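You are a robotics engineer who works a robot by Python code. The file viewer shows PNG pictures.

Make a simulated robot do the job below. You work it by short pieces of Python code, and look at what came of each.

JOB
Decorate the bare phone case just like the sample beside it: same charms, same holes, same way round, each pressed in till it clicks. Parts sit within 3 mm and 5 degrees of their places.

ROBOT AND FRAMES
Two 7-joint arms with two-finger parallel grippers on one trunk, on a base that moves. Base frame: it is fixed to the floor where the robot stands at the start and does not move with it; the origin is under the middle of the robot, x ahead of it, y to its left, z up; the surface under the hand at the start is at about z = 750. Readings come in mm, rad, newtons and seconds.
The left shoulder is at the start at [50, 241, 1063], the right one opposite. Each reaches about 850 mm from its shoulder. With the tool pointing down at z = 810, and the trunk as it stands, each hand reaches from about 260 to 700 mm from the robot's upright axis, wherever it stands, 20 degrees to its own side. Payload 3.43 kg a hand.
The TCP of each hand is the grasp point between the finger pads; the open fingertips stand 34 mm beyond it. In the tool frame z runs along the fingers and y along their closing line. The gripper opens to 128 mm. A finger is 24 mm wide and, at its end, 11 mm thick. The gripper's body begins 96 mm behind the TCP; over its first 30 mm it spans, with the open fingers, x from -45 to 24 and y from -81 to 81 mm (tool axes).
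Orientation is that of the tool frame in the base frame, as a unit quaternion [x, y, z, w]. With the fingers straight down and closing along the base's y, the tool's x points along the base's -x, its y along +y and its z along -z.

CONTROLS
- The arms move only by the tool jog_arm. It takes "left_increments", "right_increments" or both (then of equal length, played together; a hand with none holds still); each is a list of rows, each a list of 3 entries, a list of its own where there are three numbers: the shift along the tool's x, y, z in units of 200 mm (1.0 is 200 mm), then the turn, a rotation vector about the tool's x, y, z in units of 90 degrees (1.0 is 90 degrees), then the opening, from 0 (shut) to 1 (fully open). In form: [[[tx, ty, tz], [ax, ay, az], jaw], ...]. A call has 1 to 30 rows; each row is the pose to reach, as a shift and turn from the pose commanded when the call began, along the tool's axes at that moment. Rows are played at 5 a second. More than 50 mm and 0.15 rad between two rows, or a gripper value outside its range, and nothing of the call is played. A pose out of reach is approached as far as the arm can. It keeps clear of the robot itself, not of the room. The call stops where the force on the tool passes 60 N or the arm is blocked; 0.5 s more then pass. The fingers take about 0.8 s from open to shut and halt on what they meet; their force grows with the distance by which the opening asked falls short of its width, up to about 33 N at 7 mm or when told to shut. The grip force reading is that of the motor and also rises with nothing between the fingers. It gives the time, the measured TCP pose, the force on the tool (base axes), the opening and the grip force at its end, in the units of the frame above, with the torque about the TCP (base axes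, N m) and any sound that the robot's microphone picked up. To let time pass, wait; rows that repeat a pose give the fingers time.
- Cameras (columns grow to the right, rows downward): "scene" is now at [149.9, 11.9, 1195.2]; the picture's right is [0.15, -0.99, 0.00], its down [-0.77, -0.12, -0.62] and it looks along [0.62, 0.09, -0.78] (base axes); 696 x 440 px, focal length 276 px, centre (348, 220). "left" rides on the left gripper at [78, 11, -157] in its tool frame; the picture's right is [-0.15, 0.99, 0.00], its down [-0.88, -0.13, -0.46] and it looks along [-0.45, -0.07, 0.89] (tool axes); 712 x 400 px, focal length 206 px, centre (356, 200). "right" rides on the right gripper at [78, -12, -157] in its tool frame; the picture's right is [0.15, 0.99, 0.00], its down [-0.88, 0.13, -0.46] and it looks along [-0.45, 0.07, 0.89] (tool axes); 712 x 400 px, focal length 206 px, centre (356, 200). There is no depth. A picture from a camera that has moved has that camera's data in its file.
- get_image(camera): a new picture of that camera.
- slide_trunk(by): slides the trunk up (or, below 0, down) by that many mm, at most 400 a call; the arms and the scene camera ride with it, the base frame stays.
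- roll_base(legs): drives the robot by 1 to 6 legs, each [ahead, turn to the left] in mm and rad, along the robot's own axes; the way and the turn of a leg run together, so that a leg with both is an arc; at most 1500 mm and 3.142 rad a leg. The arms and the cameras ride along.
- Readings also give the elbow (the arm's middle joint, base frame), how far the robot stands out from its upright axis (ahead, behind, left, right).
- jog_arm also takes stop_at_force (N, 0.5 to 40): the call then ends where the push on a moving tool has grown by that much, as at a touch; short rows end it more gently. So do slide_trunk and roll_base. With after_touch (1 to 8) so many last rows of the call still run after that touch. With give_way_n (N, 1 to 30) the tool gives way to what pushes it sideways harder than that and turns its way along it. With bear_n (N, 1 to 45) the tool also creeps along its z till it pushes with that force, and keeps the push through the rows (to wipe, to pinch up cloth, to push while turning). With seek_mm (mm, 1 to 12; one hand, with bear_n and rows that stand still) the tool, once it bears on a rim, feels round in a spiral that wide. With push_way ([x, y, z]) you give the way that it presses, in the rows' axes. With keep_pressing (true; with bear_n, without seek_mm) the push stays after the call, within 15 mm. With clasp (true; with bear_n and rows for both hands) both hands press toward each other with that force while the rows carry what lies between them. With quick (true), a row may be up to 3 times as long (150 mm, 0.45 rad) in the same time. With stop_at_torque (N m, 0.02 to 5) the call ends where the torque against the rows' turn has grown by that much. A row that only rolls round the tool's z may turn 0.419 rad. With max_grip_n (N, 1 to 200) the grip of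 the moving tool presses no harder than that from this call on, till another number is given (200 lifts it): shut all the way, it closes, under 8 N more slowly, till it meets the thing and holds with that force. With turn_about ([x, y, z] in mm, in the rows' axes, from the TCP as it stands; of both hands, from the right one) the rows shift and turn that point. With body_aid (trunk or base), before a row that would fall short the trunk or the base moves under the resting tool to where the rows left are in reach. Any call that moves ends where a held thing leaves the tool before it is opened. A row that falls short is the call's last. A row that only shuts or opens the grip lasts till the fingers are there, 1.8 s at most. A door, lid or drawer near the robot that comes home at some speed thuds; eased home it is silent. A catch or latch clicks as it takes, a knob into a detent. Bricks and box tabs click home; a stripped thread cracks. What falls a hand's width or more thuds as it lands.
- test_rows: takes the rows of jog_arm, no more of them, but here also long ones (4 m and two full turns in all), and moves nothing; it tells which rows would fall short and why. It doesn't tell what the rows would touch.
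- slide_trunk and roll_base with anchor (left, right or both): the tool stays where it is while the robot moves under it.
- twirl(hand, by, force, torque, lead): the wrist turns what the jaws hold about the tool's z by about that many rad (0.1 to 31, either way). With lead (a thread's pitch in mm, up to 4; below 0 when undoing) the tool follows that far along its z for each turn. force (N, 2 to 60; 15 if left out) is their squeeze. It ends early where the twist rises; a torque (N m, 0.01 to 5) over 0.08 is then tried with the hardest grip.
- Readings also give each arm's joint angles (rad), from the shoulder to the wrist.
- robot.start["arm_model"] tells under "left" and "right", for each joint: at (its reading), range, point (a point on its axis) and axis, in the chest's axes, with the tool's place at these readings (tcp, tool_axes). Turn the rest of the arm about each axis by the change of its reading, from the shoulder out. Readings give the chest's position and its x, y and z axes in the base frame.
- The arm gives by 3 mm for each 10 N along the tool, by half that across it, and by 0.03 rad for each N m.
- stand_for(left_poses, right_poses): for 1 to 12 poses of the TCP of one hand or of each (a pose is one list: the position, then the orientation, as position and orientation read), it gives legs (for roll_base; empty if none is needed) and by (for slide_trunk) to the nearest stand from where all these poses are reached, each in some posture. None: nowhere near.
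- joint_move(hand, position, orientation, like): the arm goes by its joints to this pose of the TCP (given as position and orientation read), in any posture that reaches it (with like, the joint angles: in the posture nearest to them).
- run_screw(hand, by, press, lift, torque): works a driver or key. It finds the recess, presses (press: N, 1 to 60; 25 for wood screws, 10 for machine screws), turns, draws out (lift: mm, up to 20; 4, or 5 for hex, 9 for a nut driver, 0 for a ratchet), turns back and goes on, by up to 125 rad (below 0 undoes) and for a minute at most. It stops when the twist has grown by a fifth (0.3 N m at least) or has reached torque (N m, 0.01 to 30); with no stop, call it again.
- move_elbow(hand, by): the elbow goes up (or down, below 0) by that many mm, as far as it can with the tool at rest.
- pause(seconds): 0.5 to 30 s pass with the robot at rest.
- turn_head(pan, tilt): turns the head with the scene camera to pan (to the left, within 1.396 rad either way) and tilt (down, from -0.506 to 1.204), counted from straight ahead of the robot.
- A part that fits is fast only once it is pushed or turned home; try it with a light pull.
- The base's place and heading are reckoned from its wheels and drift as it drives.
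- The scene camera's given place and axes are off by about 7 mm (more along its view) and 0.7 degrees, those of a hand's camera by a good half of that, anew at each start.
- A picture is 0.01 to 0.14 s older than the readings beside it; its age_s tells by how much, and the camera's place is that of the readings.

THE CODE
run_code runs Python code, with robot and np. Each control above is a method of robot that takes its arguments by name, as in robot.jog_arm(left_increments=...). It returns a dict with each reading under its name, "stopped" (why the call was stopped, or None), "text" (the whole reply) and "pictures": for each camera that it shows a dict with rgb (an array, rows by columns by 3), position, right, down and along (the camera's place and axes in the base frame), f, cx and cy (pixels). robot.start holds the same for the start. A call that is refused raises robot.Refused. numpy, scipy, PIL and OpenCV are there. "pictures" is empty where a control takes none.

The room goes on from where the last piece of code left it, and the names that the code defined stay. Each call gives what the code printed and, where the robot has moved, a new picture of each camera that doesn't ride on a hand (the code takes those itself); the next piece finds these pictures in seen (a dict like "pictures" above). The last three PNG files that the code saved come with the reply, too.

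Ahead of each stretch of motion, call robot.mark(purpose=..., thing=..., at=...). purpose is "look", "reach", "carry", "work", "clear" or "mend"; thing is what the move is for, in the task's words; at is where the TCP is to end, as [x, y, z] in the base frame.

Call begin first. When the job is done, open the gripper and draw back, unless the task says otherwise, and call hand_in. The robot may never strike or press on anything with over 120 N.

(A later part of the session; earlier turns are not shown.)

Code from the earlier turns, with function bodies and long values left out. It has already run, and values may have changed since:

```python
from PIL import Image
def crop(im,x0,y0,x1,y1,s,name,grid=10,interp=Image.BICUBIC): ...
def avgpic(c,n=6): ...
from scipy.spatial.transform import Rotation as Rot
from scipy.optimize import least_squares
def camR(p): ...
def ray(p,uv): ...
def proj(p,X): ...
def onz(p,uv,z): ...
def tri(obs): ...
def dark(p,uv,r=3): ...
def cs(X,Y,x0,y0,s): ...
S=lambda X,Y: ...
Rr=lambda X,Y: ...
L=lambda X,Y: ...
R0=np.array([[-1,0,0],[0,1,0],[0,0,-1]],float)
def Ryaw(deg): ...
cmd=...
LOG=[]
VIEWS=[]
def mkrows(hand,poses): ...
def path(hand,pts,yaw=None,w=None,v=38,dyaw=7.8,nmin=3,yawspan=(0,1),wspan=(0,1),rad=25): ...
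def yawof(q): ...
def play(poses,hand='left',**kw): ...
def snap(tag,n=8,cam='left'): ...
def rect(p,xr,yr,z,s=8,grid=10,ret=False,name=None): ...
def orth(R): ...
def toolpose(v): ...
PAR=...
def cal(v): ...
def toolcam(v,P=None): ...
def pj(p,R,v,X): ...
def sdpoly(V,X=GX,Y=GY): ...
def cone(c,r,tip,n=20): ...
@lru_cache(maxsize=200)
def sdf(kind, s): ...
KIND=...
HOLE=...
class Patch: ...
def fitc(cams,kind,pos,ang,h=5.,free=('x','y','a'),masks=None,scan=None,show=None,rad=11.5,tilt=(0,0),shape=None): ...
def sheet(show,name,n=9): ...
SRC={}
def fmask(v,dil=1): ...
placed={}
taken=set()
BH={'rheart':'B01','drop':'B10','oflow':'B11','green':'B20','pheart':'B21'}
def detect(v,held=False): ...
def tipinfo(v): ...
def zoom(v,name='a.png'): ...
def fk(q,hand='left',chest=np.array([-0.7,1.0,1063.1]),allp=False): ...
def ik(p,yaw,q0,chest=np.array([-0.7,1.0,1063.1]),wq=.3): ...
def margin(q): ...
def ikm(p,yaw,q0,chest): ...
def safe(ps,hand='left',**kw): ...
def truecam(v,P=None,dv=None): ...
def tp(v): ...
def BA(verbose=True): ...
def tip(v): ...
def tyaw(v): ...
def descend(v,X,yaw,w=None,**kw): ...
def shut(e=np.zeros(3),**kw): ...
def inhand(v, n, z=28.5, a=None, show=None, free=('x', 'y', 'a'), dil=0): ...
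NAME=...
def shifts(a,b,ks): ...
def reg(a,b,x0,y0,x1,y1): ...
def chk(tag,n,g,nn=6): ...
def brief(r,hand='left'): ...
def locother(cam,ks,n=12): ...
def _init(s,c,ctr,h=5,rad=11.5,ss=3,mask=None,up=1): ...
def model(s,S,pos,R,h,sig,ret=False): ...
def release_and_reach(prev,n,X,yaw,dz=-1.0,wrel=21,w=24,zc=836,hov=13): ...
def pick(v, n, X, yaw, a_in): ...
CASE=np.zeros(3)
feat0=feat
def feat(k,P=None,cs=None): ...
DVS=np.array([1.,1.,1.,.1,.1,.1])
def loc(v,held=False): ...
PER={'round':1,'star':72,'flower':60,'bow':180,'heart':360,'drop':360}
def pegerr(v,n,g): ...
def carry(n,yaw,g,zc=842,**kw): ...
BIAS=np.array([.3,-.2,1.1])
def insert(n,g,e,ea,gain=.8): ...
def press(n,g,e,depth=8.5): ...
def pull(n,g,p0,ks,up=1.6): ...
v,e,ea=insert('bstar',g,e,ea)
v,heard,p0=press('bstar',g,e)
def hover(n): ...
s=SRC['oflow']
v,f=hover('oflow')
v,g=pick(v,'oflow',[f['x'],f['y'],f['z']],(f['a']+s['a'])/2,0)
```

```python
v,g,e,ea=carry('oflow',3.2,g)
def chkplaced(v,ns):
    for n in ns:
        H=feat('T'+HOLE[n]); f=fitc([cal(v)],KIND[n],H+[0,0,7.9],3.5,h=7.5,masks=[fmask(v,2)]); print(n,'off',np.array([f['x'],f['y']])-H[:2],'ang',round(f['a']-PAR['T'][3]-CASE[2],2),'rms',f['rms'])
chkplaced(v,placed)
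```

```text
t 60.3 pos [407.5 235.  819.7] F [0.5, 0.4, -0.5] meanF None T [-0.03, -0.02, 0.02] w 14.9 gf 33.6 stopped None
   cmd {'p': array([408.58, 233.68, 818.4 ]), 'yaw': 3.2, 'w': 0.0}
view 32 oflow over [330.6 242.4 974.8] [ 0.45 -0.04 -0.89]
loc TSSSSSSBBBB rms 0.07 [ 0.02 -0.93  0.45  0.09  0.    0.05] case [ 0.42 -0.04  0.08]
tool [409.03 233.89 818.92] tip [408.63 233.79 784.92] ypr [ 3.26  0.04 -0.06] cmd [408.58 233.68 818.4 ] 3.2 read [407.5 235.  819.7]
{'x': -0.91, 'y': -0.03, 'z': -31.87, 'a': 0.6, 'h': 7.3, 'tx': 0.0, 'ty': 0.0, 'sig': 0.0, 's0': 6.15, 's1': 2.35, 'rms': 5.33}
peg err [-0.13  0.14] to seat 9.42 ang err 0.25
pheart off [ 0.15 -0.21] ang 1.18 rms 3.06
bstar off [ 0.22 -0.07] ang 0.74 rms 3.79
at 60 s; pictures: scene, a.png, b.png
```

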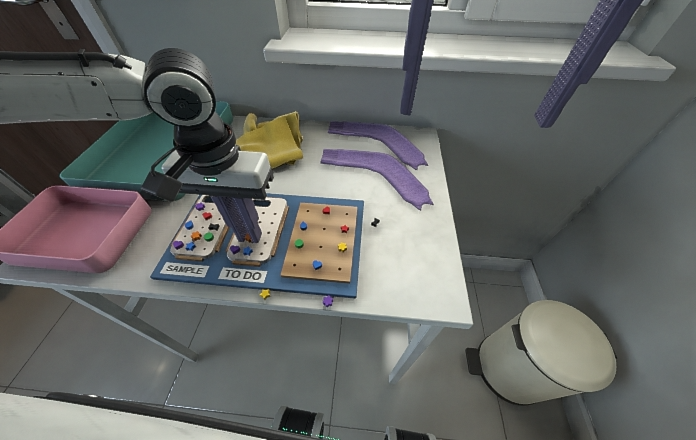

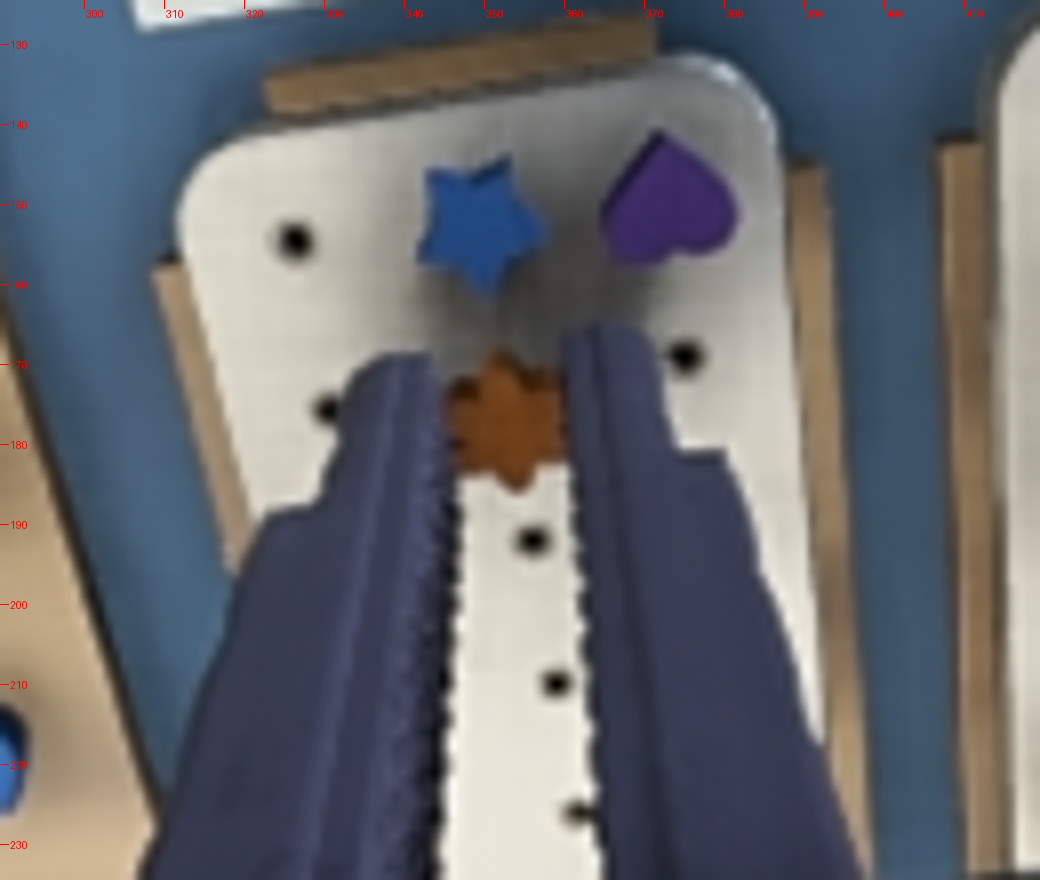

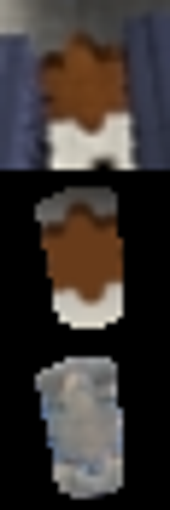

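```python
v,e,ea=insert('oflow',g,e,ea)
v,heard,p0=press('oflow',g,e)
if heard: v=pull('oflow',g,p0,['T42','T21','T11','S42','S12','B30'])
```

```text
t 61.6 pos [407.9 233.4 810.4] F [0.5, 0.1, 1.4] meanF None T [0.03, -0.02, -0.05] w 14.9 gf 33.2 stopped None
   cmd {'p': array([408.69, 233.57, 809.37]), 'yaw': 3.0524633677621256, 'w': 0.0}
view 33 oflow in [330.4 241.6 966.6] [ 0.45 -0.04 -0.89]
loc TSSSSSSBBBB rms 0.06 [-0.23 -1.22  0.17  0.04  0.03  0.05] case [ 0.28 -0.16  0.11]
tool [408.75 233.05 810.5 ] tip [408.37 232.98 776.5 ] ypr [ 3.26  0.01 -0.01] cmd [408.69 233.57 809.37] 3.0524633677621256 read [407.9 233.4 810.4]
peg err [-0.26 -0.53] to seat 1.01 ang err 0.21
t 62.9 pos [407.8 233.8 808.9] F [-3.1, 2.6, 18.5] meanF None T [0.1, 0.09, -0.01] w 14.9 gf 32.8 stopped None
   >> heard: snap
   cmd {'p': array([408.36, 233.78, 800.45]), 'yaw': 3.0524633677621256, 'w': 0.0}
view 34 oflow press [330.1 241.2 965.3] [ 0.46 -0.04 -0.89]
loc TSSSSSSBBBB rms 0.06 [-0.13 -0.99  0.25  0.06 -0.03 -0.03] case [ 0.04 -0.28  0.09]
tool [408.72 233.23 809.35] tip [408.4  233.22 775.35] ypr [ 3.24 -0.11  0.1 ] cmd [408.36 233.78 800.45] 3.0524633677621256 read [407.8 233.8 808.9]
peg err [ 0.04 -0.16] to seat -0.15 ang err 0.21
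SNAP True
t 64.1 pos [409.6 235.  810.1] F [-0.4, -0.5, -0.2] meanF None T [-0.01, 0.02, 0.01] w 14.9 gf 32.8 stopped None
   cmd {'p': array([408.79, 233.78, 810.55]), 'yaw': 3.0524633677621256, 'w': 0.0}
view 35 oflow pull [331.3 241.  967.3] [ 0.45 -0.04 -0.89]
loc TSSSSSSBBBB rms 0.04 [ 0.04 -0.01  0.07  0.1  -0.09 -0.1 ] case [ 0.77 -0.2   0.25]
T42 [-0.02  0.08]; T21 [ 0.   -0.04]; T11 [ 0.01 -0.12]; S42 [-0.89 -0.64]; S12 [-0.5  -0.76]; B30 [ 0.27 -0.78];
at 64 s; pictures: scene, a.png
```

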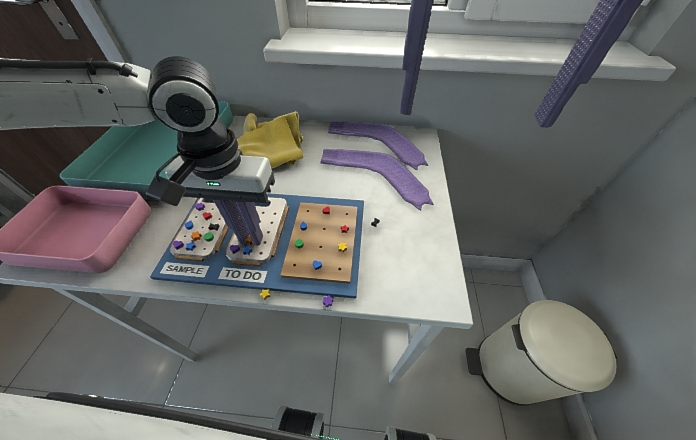

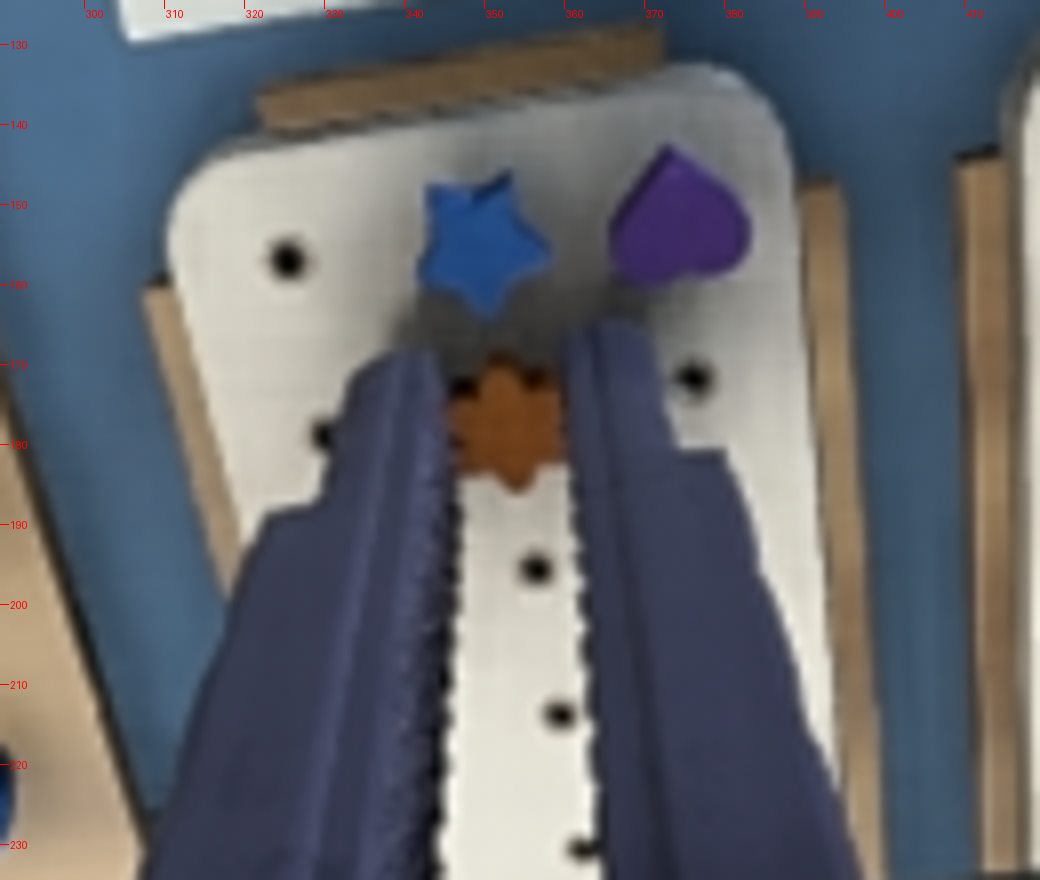

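```python
placed['oflow']=True
s=SRC['drop']; s['z']=774.1
BIAS=np.array([.3,-.5,1.1])
r=release_and_reach('oflow','drop',[s['x'],s['y'],s['z']],s['a'],dz=-1.6)
v,f=hover('drop')
v,g=pick(v,'drop',[f['x'],f['y'],f['z']],(f['a']+s['a'])/2,0)
```

```text
t 64.9 pos [409.3 235.2 809.4] F [0.4, 0.6, -0.6] meanF None T [-0.01, 0.0, 0.0] w 20.8 gf 0.0 stopped None
   cmd {'p': array([408.79, 233.78, 808.95]), 'yaw': 3.0524633677621256, 'w': 21.0}
t 66.8 pos [459.6 149.4 820.7] F [-0.1, -0.1, -0.3] meanF None T [0.0, 0.0, -0.02] w 23.5 gf 0.2 stopped None
   cmd {'p': array([459.25, 150.33, 817.4 ]), 'yaw': 18.95, 'w': 24.0}
view 36 drop hover [382.5 135.9 977.5] [ 0.45  0.08 -0.89]
loc TTTTTTTTTTTSSSSSSBBBBBB rms 0.05 [ 0.15 -1.25 -0.92 -0.02 -0.03 -0.03] case [ 0.26 -0.01  0.04]
tool [459.59 149.28 820.01] tip [459.14 149.11 786.01] ypr [19.07  0.17 -0.01] cmd [459.25 150.33 817.4 ] 18.95 read [459.6 149.4 820.7]
{'x': 459.49, 'y': 149.77, 'z': 774.1, 'a': 18.76, 'h': 7.5, 'tx': 0.0, 'ty': 0.0, 'sig': 0.0, 's0': -2.0, 's1': 6.63, 's2': 9.1, 'rms': 2.76}
delta [  0.35   0.66 -14.51] -0.21892434304220387
t 68.1 pos [459.1 151.1 805.8] F [0.1, 0.4, -0.2] meanF None T [-0.02, -0.01, -0.04] w 23.5 gf 0.2 stopped None
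   cmd {'p': array([459.49, 150.79, 802.89]), 'yaw': 18.731075656957795, 'w': 24.0}
view 37 drop down [382.6 137.7 961.2] [ 0.45  0.08 -0.89]
loc TTTTTTTTTTTSSSSSBBBBBB rms 0.06 [-0.29 -1.14  0.08  0.1   0.01 -0.02] case [0.29 0.01 0.03]
err at grip [-0.43  0.69 -0.72]
t 69.1 pos [459.2 150.8 805.9] F [0.7, -1.1, -0.3] meanF None T [-0.03, -0.02, -0.03] w 11.8 gf 33.0 stopped None
   cmd {'p': array([459.49, 150.79, 803.32]), 'yaw': 18.731075656957795, 'w': 0.0}
view 38 drop grip [382.8 136.5 961.5] [ 0.45  0.08 -0.89]
loc TTTTTTTTTTTTSSSSBBBBB rms 0.06 [-0.58  0.55 -0.18  0.13  0.01 -0.03] case [ 0.25 -0.03  0.04]
tool [459.54 150.31 804.81] tip [459.12 150.1  770.82] ypr [18.54  0.12 -0.09] cmd [459.49 150.79 803.32] 18.731075656957795 read [459.2 150.8 805.9]
{'x': 0.25, 'y': 0.17, 'z': -30.71, 'a': 0.5, 'h': 7.3, 'tx': 0.0, 'ty': 0.0, 'sig': 0.0, 's0': -2.0, 's1': 6.63, 's2': 9.1, 'rms': 2.89}
at 69 s; pictures: scene, c.png, a.png, b.png
```

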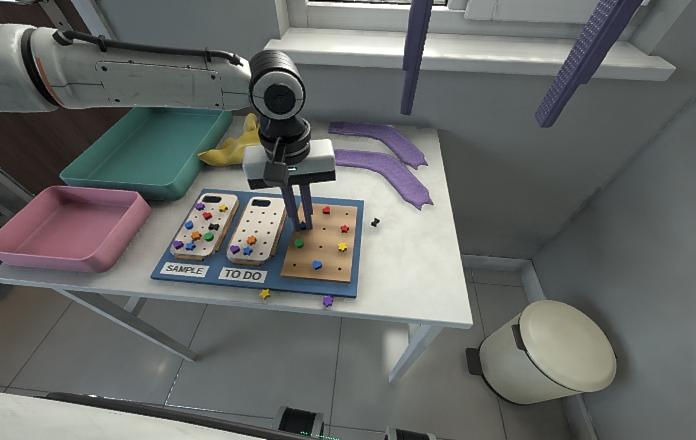

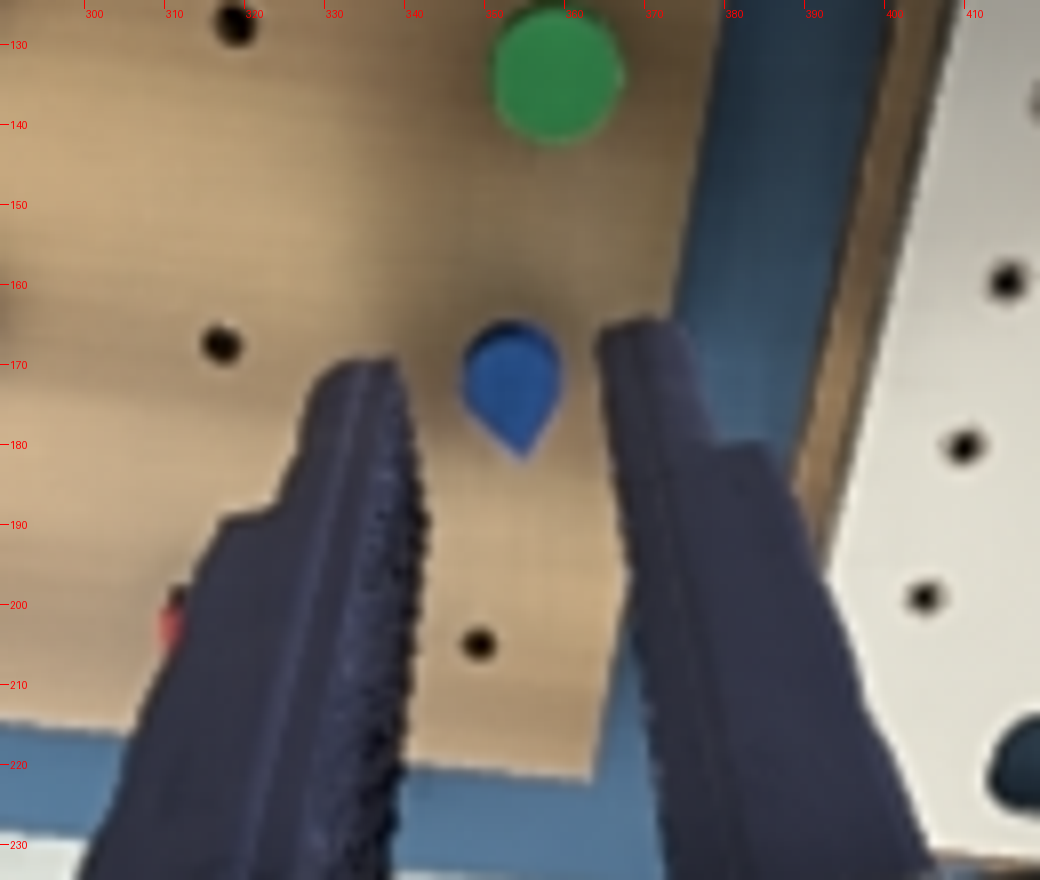

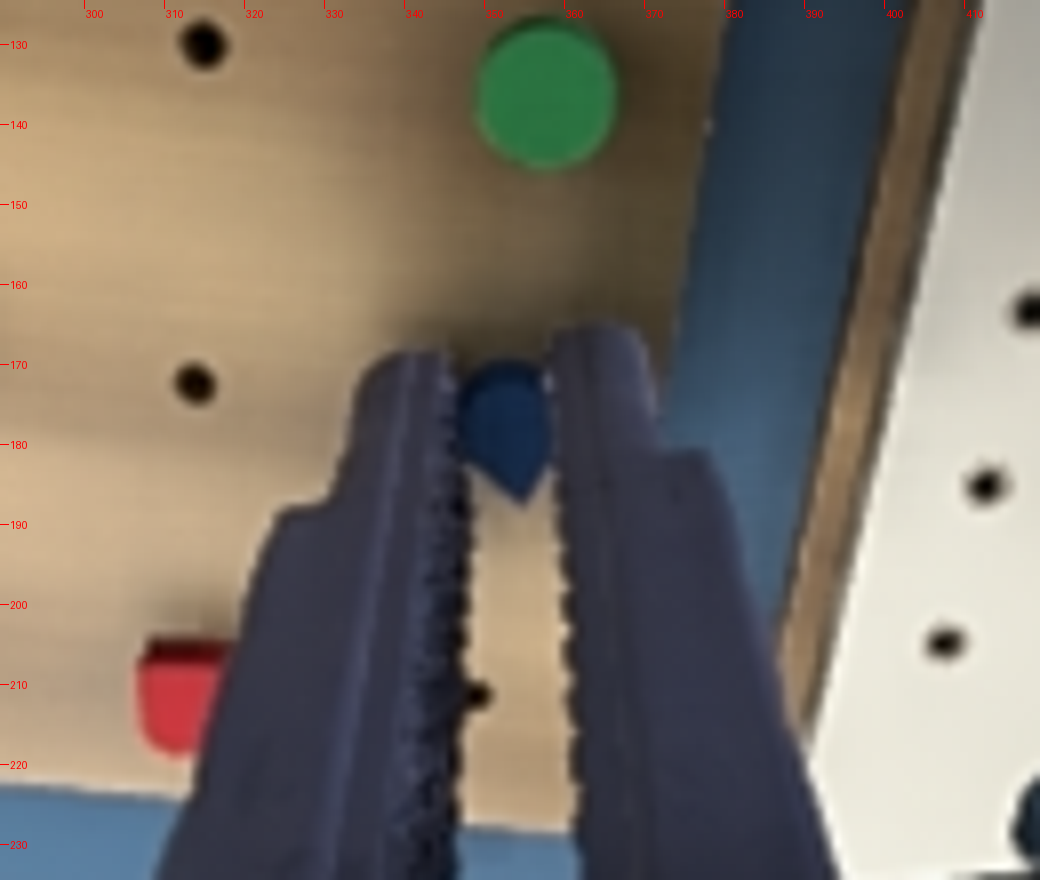

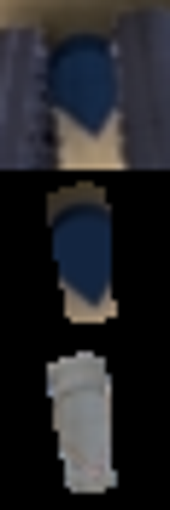

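```python
v,g,e,ea=carry('drop',3.2,g); chkplaced(v,placed)
assert np.abs(e[:2]).max()<2.5 and abs(ea)<3 and g['rms']<9
v,e,ea=insert('drop',g,e,ea)
print(inhand(v,'drop',z=-g['z'],a=g['a']))
v,heard,p0=press('drop',g,e)
print(inhand(v,'drop',z=-g['z'],a=g['a']))
if heard: v=pull('drop',g,p0,['T42','T30','T32','S42','S21','B30'],up=1.3)
```

```text
t 71.5 pos [429.8 259.8 817.4] F [0.1, 0.1, -0.9] meanF None T [0.0, -0.02, 0.01] w 11.8 gf 32.8 stopped None
   cmd {'p': array([429.48, 259.39, 817.24]), 'yaw': 3.1999999999999993, 'w': 0.0}
view 39 drop over [351.9 266.4 974.9] [ 0.45 -0.04 -0.89]
loc TTTTSSSSSSBBBBBBB rms 0.05 [-0.2  -0.24 -0.54  0.08  0.03  0.09] case [ 0.39 -0.1  -0.15]
tool [430.28 258.76 818.1 ] tip [429.91 258.79 784.1 ] ypr [ 3.02 -0.01  0.15] cmd [429.48 259.39 817.24] 3.1999999999999993 read [429.8 259.8 817.4]
{'x': 0.04, 'y': 0.01, 'z': -30.71, 'a': 1.23, 'h': 7.3, 'tx': 0.0, 'ty': 0.0, 'sig': 0.0, 's0': -2.0, 's1': 6.63, 's2': 9.1, 'rms': 3.73}
peg err [ 0.08 -0.13] to seat 9.77 ang err 0.87
pheart off [ 0.11 -0.05] ang -0.44 rms 3.31
bstar off [-0.01 -0.05] ang 0.8 rms 4.86
oflow off [-0.01 -0.08] ang 0.23 rms 5.07
t 73.0 pos [430.1 258.8 808.2] F [1.2, -0.3, -0.8] meanF None T [-0.04, -0.03, -0.03] w 11.8 gf 33.1 stopped None
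   cmd {'p': array([429.42, 259.5 , 807.87]), 'yaw': 2.6790065818651434, 'w': 0.0}
view 40 drop in [353.2 267.1 965.6] [ 0.45 -0.05 -0.89]
loc TTTTSSSSSSBBBBBBB rms 0.04 [-1.03  0.24 -0.33  0.09 -0.02 -0.03] case [ 0.5   0.   -0.16]
tool [430.51 259.29 808.92] tip [430.13 259.3  774.92] ypr [2.51 0.01 0.12] cmd [429.42 259.5  807.87] 2.6790065818651434 read [430.1 258.8 808.2]
peg err [0.19 0.27] to seat 0.58 ang err 0.37
{'x': 0.13, 'y': 0.12, 'z': -30.71, 'a': -0.12, 'h': 7.3, 'tx': 0.0, 'ty': 0.0, 'sig': 0.0, 's0': -2.0, 's1': 6.63, 's2': 9.1, 'rms': 3.15}
t 74.4 pos [429.4 259.9 805.4] F [-0.3, 2.7, 12.3] meanF None T [0.07, 0.05, -0.01] w 11.9 gf 33.3 stopped None
   >> heard: snap
   cmd {'p': array([428.92, 259.39, 798.79]), 'yaw': 2.6790065818651434, 'w': 0.0}
view 41 drop press [351.8 267.3 962.8] [ 0.46 -0.04 -0.89]
loc TTTTSSSSSSBBBBBBB rms 0.06 [-0.67 -0.45 -0.61  0.05 -0.1   0.04] case [ 0.33  0.21 -0.29]
tool [430.05 259.1  806.12] tip [429.85 259.18 772.12] ypr [ 2.47 -0.29  0.23] cmd [428.92 259.39 798.79] 2.6790065818651434 read [429.4 259.9 805.4]
peg err [ 0.06 -0.05] to seat -2.21 ang err 0.46
SNAP True
{'x': 0.79, 'y': 0.01, 'z': -30.71, 'a': 0.76, 'h': 7.3, 'tx': 0.0, 'ty': 0.0, 'sig': 0.0, 's0': -2.0, 's1': 6.63, 's2': 9.1, 'rms': 3.44}
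t 75.5 pos [429.3 259.9 808.8] F [0.0, 0.2, -0.3] meanF None T [-0.02, 0.02, 0.02] w 12.2 gf 33.6 stopped None
   cmd {'p': array([429.34, 259.39, 808.59]), 'yaw': 2.6790065818651434, 'w': 0.0}
view 42 drop pull [352.1 268.4 966. ] [ 0.45 -0.05 -0.89]
loc TTTTSSSSSSBBBBBBB rms 0.15 [-1.04 -1.05 -0.35  0.1  -0.03  0.02] case [ 0.36 -0.52 -0.11]
T42 [-0.01 -0.06]; T30 [ 0.02 -0.16]; T32 [ 0.06 -0.11]; S42 [-0.77  0.52]; S21 [-1.16 -0.18]; B30 [2.5  0.06];
at 76 s; pictures: scene, b.png, a.png
```

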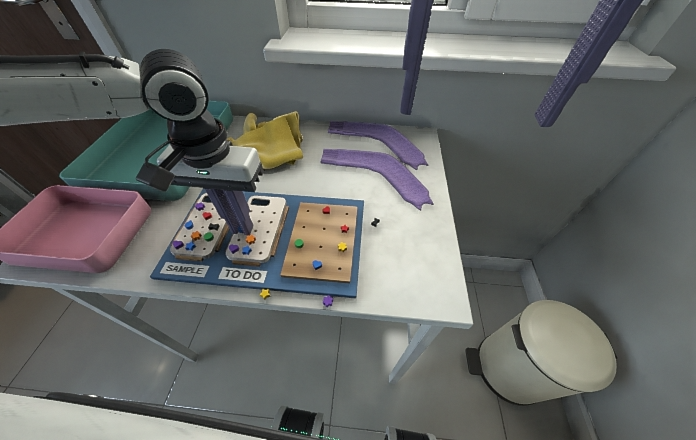

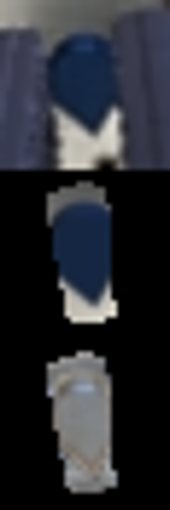

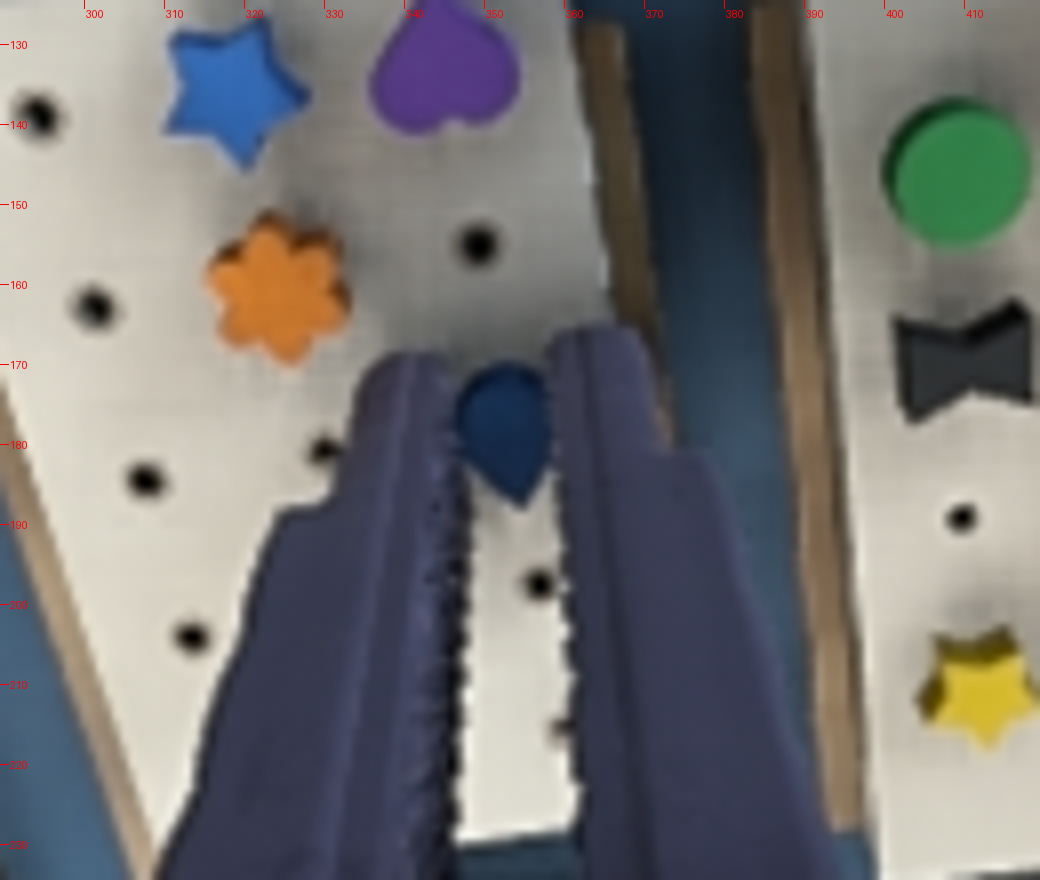

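```python
placed['drop']=True
dz=tp(VIEWS[-2])[0][2]-tp(VIEWS[-1])[0][2]; print(dz)
s=SRC['pflow']
r=release_and_reach('drop','pflow',[s['x']-2.5,s['y'],s['z']],s['a'],dz=dz+.1,wrel=19)
v,f=hover('pflow'); Image.fromarray(v['rgb']).resize((1424,800),Image.BICUBIC).save('a.png')
print(fitc([cal(v),cal(VIEWS[22]),cal(VIEWS[4])],'flower',[s['x'],s['y'],s['z']],s['a'],h=7.5,free=('x','y','z','a'),masks=[fmask(v,2),None,None]))
```

```text
-3.2221632738846893
t 76.4 pos [431.2 259.3 805.8] F [0.4, 0.3, 0.9] meanF None T [0.02, 0.01, 0.03] w 19.0 gf 0.2 stopped None
   cmd {'p': array([429.34, 259.39, 805.46]), 'yaw': 2.6790065818651434, 'w': 19.0}
t 79.6 pos [317.8  73.6 806.5] F [0.7, -0.2, -0.2] meanF None T [0.01, -0.03, -0.01] w 24.2 gf 0.1 stopped None
   cmd {'p': array([320.18,  74.6 , 805.43]), 'yaw': -1.4200000000000004, 'w': 24.0}
view 43 pflow hover [242.1  87.8 962.8] [ 0.45 -0.08 -0.89]
loc TSSSSSB rms 0.04 [ 0.11 -0.39  0.19  0.09 -0.16  0.02] case [ 0.5  -0.1   0.05]
tool [319.25  73.72 806.39] tip [318.81  73.66 772.39] ypr [-1.26  0.09 -0.05] cmd [320.18  74.6  805.43] -1.4200000000000004 read [317.8  73.6 806.5]
{'x': 322.8, 'y': 74.24, 'z': 762.13, 'a': -0.66, 'h': 7.5, 'tx': 0.0, 'ty': 0.0, 'sig': 0.0, 's0': 6.15, 's1': 2.35, 'rms': 6.02}
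{'x': 322.89, 'y': 74.15, 'z': 762.06, 'a': -1.54, 'h': 7.5, 'tx': 0.0, 'ty': 0.0, 'sig': 0.0, 's0': 6.15, 's1': 2.35, 'rms': 5.86}
at 80 s; pictures: scene, c.png, a.png
```

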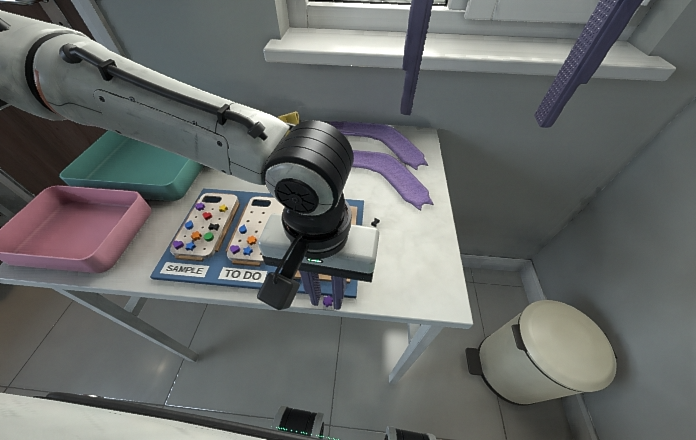

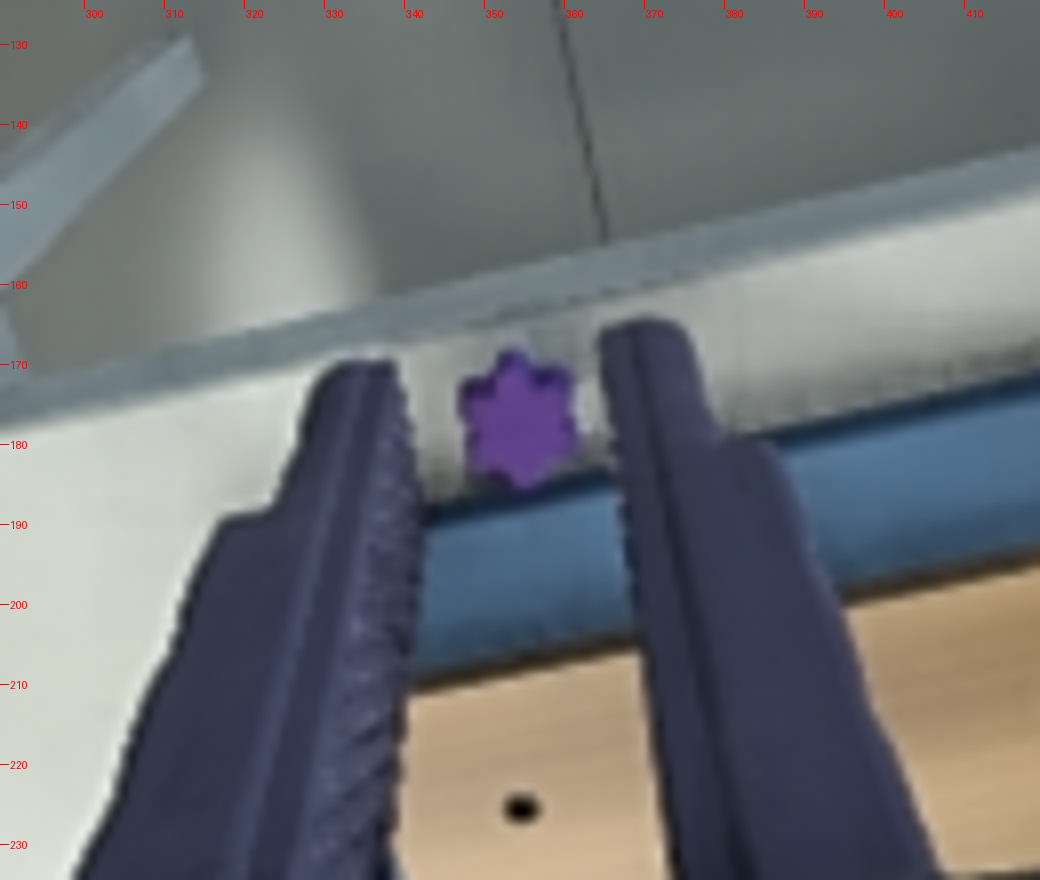

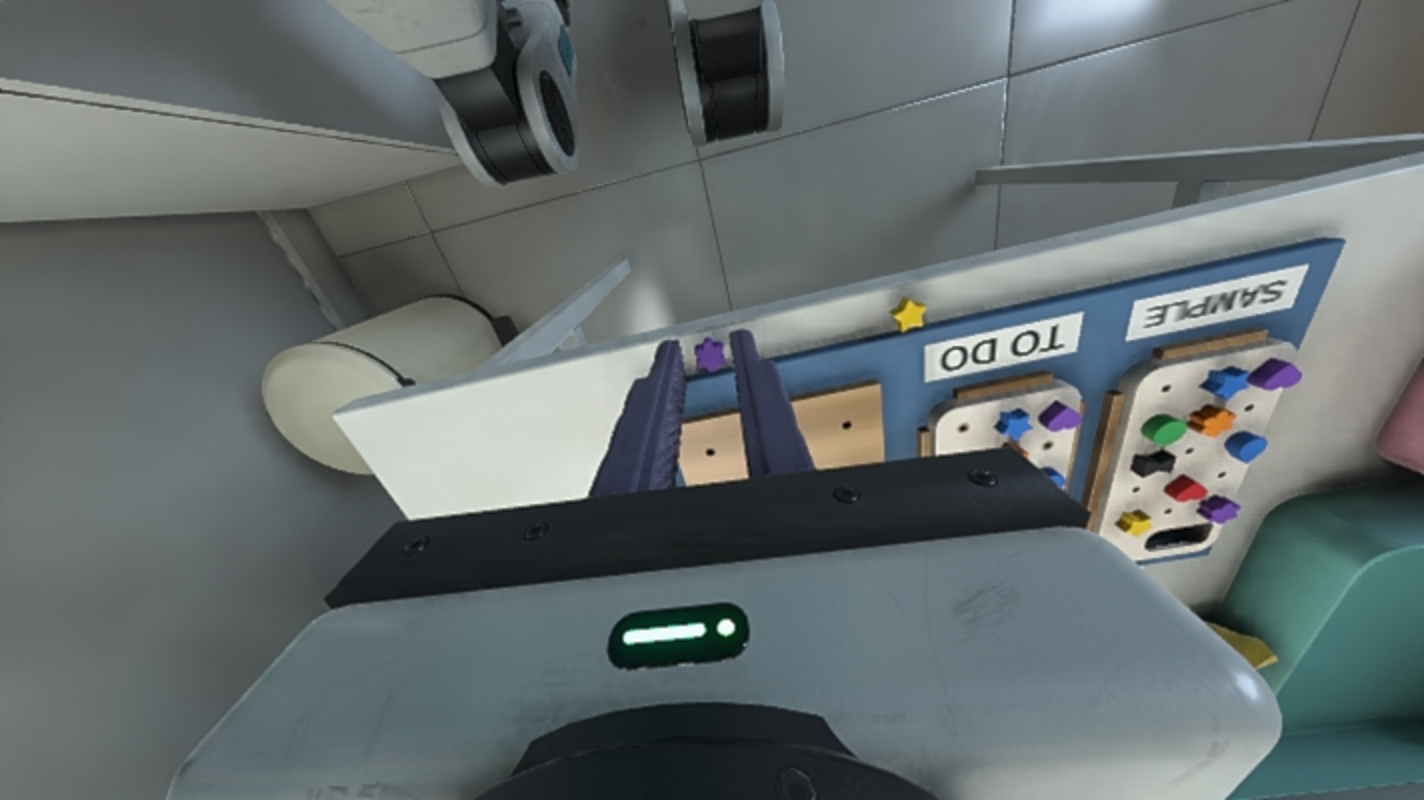

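```python
INIT=[2.9,0.]
def inhand(v,n,z=28.5,a=None,show=None,free=('x','y','a'),dil=0):
    tc=toolcam(v); Rc=R0@camR(tc); c=dict(tc); c.update(position=R0@tc['position'],right=Rc[:,0],down=Rc[:,1],along=Rc[:,2])
    u=dict(v); u['w']=v['w']+1.0
    return fitc([c],KIND[n],[INIT[0],INIT[1],-z],a,h=7.3,masks=[fmask(u,1+dil)],show=show,free=free)
v,g=pick(v,'pflow',[319.5,74.3,762.1],-1.2,0)
```

```text
delta [  0.69   0.64 -12.89] 0.05896205416763678
t 80.9 pos [321.1  75.7 793.4] F [-0.2, -0.2, 0.0] meanF None T [0.0, 0.01, -0.02] w 24.2 gf 0.1 stopped None
   cmd {'p': array([320.66,  75.05, 792.54]), 'yaw': -1.3610379458323636, 'w': 24.0}
view 44 pflow down [244.4  88.8 950.6] [ 0.45 -0.08 -0.89]
loc SSSSSSB rms 0.07 [-0.76 -1.13  0.22 -0.   -0.06  0.05] case [ 0.5  -0.1   0.05]
err at grip [ 0.84 -0.15  0.76]
t 82.1 pos [320.2  76.4 793.3] F [-0.1, 0.2, 0.6] meanF None T [0.03, 0.01, -0.01] w 14.9 gf 33.0 stopped None
   cmd {'p': array([320.16,  75.05, 792.09]), 'yaw': -1.3610379458323636, 'w': 0.0}
view 45 pflow grip [244.7  89.9 949. ] [ 0.45 -0.08 -0.89]
loc SSSSSSBB rms 0.08 [-1.3  -0.8   0.67  0.09 -0.05  0.09] case [ 0.5  -0.1   0.05]
tool [320.65  75.3  793.18] tip [320.2   75.22 759.18] ypr [-1.21  0.12 -0.08] cmd [320.16  75.05 792.09] -1.3610379458323636 read [320.2  76.4 793.3]
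{'x': 2.65, 'y': 0.29, 'z': -31.08, 'a': 1.09, 'h': 7.3, 'tx': 0.0, 'ty': 0.0, 'sig': 0.0, 's0': 6.15, 's1': 2.35, 'rms': 5.96}
at 82 s; pictures: scene, a.png, b.png
```

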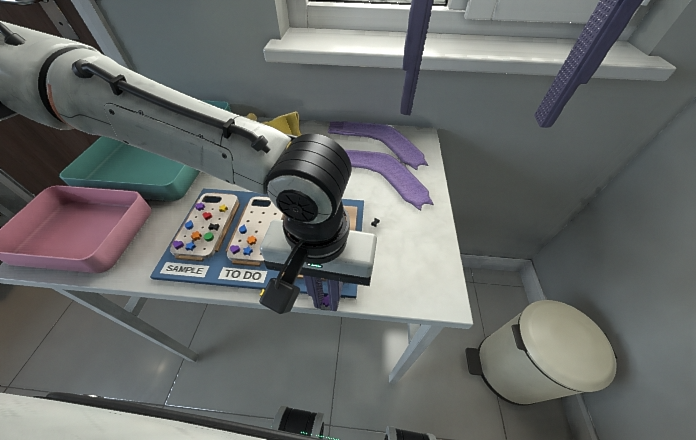

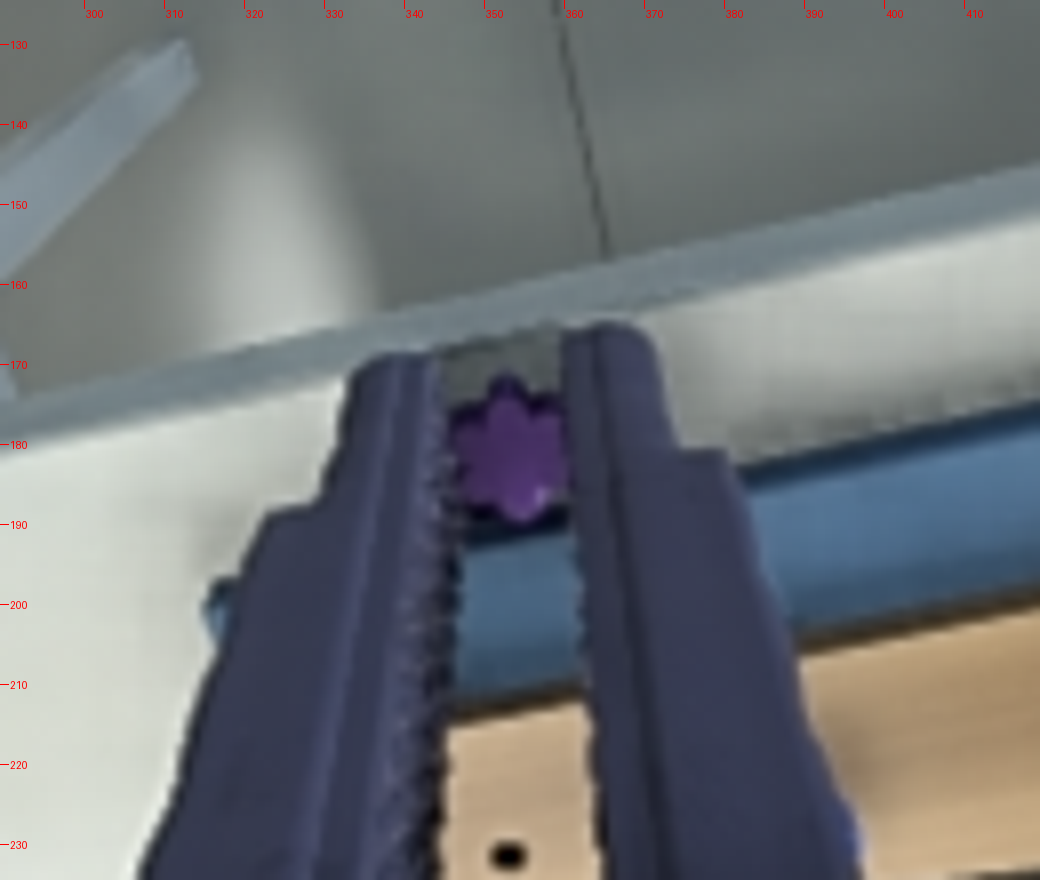

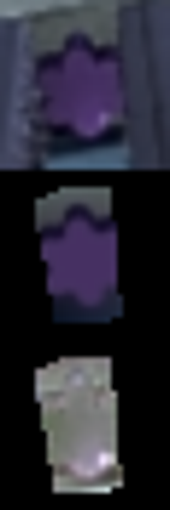

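```python
def press(n,g,e,depth=7.5):
    c=cmd['left']; H=feat('T'+HOLE[n]); robot.mark(purpose='work',thing=NAME[n],at=[float(H[0]),float(H[1]),float(H[2]+7.85-g['z'])])
    F=np.array(LOG[-1]['left_contact_force']); p0=c['p'].copy(); p0[:2]-=.4*e[:2]
    z0=c['p'][2]-e[2]+max(0,F[2])/2.4
    zs=np.linspace(c['p'][2],z0-depth,6)[1:]
    r=play([([p0[0]-.05*(z0-z),p0[1],z],c['yaw'],0) for z in list(zs)+[zs[-1]]],stop_at_force=30)
    v,e,ea=chk(n+' press',n,g); zoom(v)
    heard=any('snap' in q['text'] for q in LOG[-2:]); print('SNAP',heard)
    return v,heard,np.r_[p0[:2],z0+min(0,e[2]+.2)]
v,g,e,ea=carry('pflow',3.2,g); chkplaced(v,placed)
assert np.abs(e[:2]).max()<2.5 and abs(ea)<3 and g['rms']<9
v,e,ea=insert('pflow',g,e,ea)
v,heard,p0=press('pflow',g,e)
if heard: v=pull('pflow',g,p0,['T10','T21','T12','S12','S21','B10'],up=1.3)
```

```text
t 85.9 pos [473.3 263.6 818.3] F [0.4, 0.9, 0.2] meanF None T [0.01, -0.02, 0.05] w 14.9 gf 32.7 stopped None
   cmd {'p': array([474.26, 262.01, 817.61]), 'yaw': 3.2000000000000006, 'w': 0.0}
view 46 pflow over [394.9 271.2 974.7] [ 0.45 -0.04 -0.89]
loc TTTTTTTTTSSSSSSBBBBBBB rms 0.06 [ 0.32 -1.66 -0.15  0.01 -0.05  0.04] case [ 0.37 -0.3  -0.14]
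tool [473.73 262.41 818.24] tip [473.38 262.33 784.24] ypr [ 3.35 -0.04 -0.02] cmd [474.26 262.01 817.61] 3.2000000000000006 read [473.3 263.6 818.3]
{'x': 2.01, 'y': 0.03, 'z': -31.08, 'a': 0.51, 'h': 7.3, 'tx': 0.0, 'ty': 0.0, 'sig': 0.0, 's0': 6.15, 's1': 2.35, 'rms': 11.11}
peg err [-1.39  0.94] to seat 9.54 ang err 0.46
pheart off [-0.07 -0.09] ang 0.46 rms 3.82
bstar off [ 0.   -0.16] ang 0.11 rms 3.56
oflow off [ 0.05 -0.13] ang -0.16 rms 5.44
drop off [0.02 0.05] ang -0.05 rms 2.89
Traceback (most recent call last):
  File "code47", line 12, in <module>
    assert np.abs(e[:2]).max()<2.5 and abs(ea)<3 and g['rms']<9
           ^^^^^^^^^^^^^^^^^^^^^^^^^^^^^^^^^^^^^^^^^^^^^^^^^^^^
AssertionError
at 86 s; pictures: scene, a.png, b.png
```

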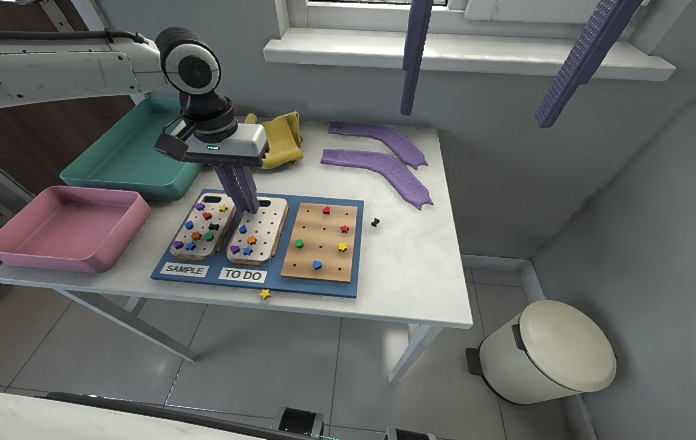

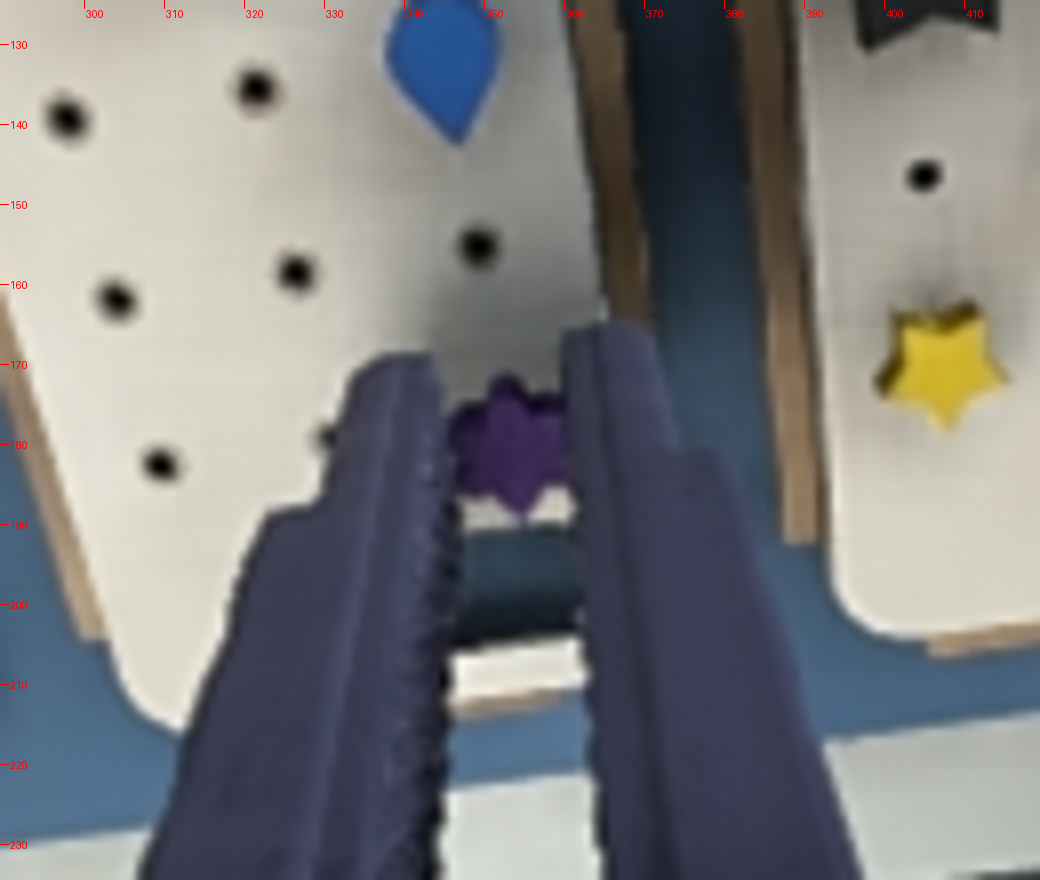

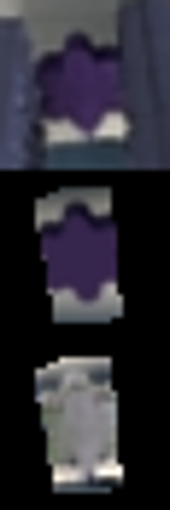

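```python
g['x']=2.2; g['y']=.08; e,ea=pegerr(v,'pflow',g)
v,e,ea=insert('pflow',g,e,ea)
v,heard,p0=press('pflow',g,e)
if heard: v=pull('pflow',g,p0,['T10','T21','T12','S12','S21','B10'],up=1.3)
```

```text
peg err [-1.2  1. ] to seat 9.54 ang err 0.46
t 87.2 pos [474.4 261.2 809.7] F [-1.4, 0.4, 2.5] meanF None T [0.02, 0.0, 0.01] w 14.9 gf 32.8 stopped None
   cmd {'p': array([475.22, 261.21, 808.47]), 'yaw': 2.9244929706095113, 'w': 0.0}
view 47 pflow in [397.2 269.1 965.7] [ 0.46 -0.05 -0.89]
loc TTTTTTTTTSSSSSSBBBBBBB rms 0.06 [-0.93  0.02  0.35  0.09  0.04  0.  ] case [ 0.45 -0.3  -0.09]
tool [475.21 261.13 810.  ] tip [474.91 261.08 776.  ] ypr [ 2.81 -0.13  0.  ] cmd [475.22 261.21 808.47] 2.9244929706095113 read [474.4 261.2 809.7]
peg err [ 0.3  -0.31] to seat 1.3 ang err -0.13
t 88.6 pos [474.3 261.6 806.7] F [-0.7, 2.5, 14.6] meanF None T [0.08, 0.06, 0.01] w 14.9 gf 33.4 stopped None
   >> heard: snap
   cmd {'p': array([474.72, 261.33, 800.71]), 'yaw': 2.9244929706095113, 'w': 0.0}
view 48 pflow press [394.7 270.6 964.5] [ 0.46 -0.04 -0.89]
loc TTTTTTTTTSSSSSSBBBBBBB rms 0.08 [ 0.61 -1.54  0.28  0.09 -0.07 -0.03] case [ 0.41 -0.32 -0.01]
tool [474.68 261.38 808.93] tip [474.54 261.34 774.92] ypr [ 2.91 -0.39  0.04] cmd [474.72 261.33 800.71] 2.9244929706095113 read [474.3 261.6 806.7]
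peg err [ 0.03 -0.09] to seat 0.24 ang err -0.11
SNAP True
t 89.7 pos [474.7 261.6 809.7] F [0.7, 2.5, -0.1] meanF None T [0.09, -0.04, 0.0] w 14.9 gf 33.0 stopped None
   cmd {'p': array([475.1 , 261.33, 809.51]), 'yaw': 2.9244929706095113, 'w': 0.0}
view 49 pflow pull [397.4 269.7 966.1] [ 0.45 -0.04 -0.89]
loc TTTTTTTTTSSSSSSBBBBBBB rms 0.07 [-0.8  -0.86 -0.33  0.07 -0.04  0.04] case [ 0.42 -0.38 -0.09]
T10 [-0.04 -0.01]; T21 [ 0.07 -0.05]; T12 [ 0.1  -0.13]; S12 [-0.06 -0.2 ]; S21 [-0.2  -0.18]; B10 [ 0.24 -0.07];
at 90 s; pictures: scene, a.png
```

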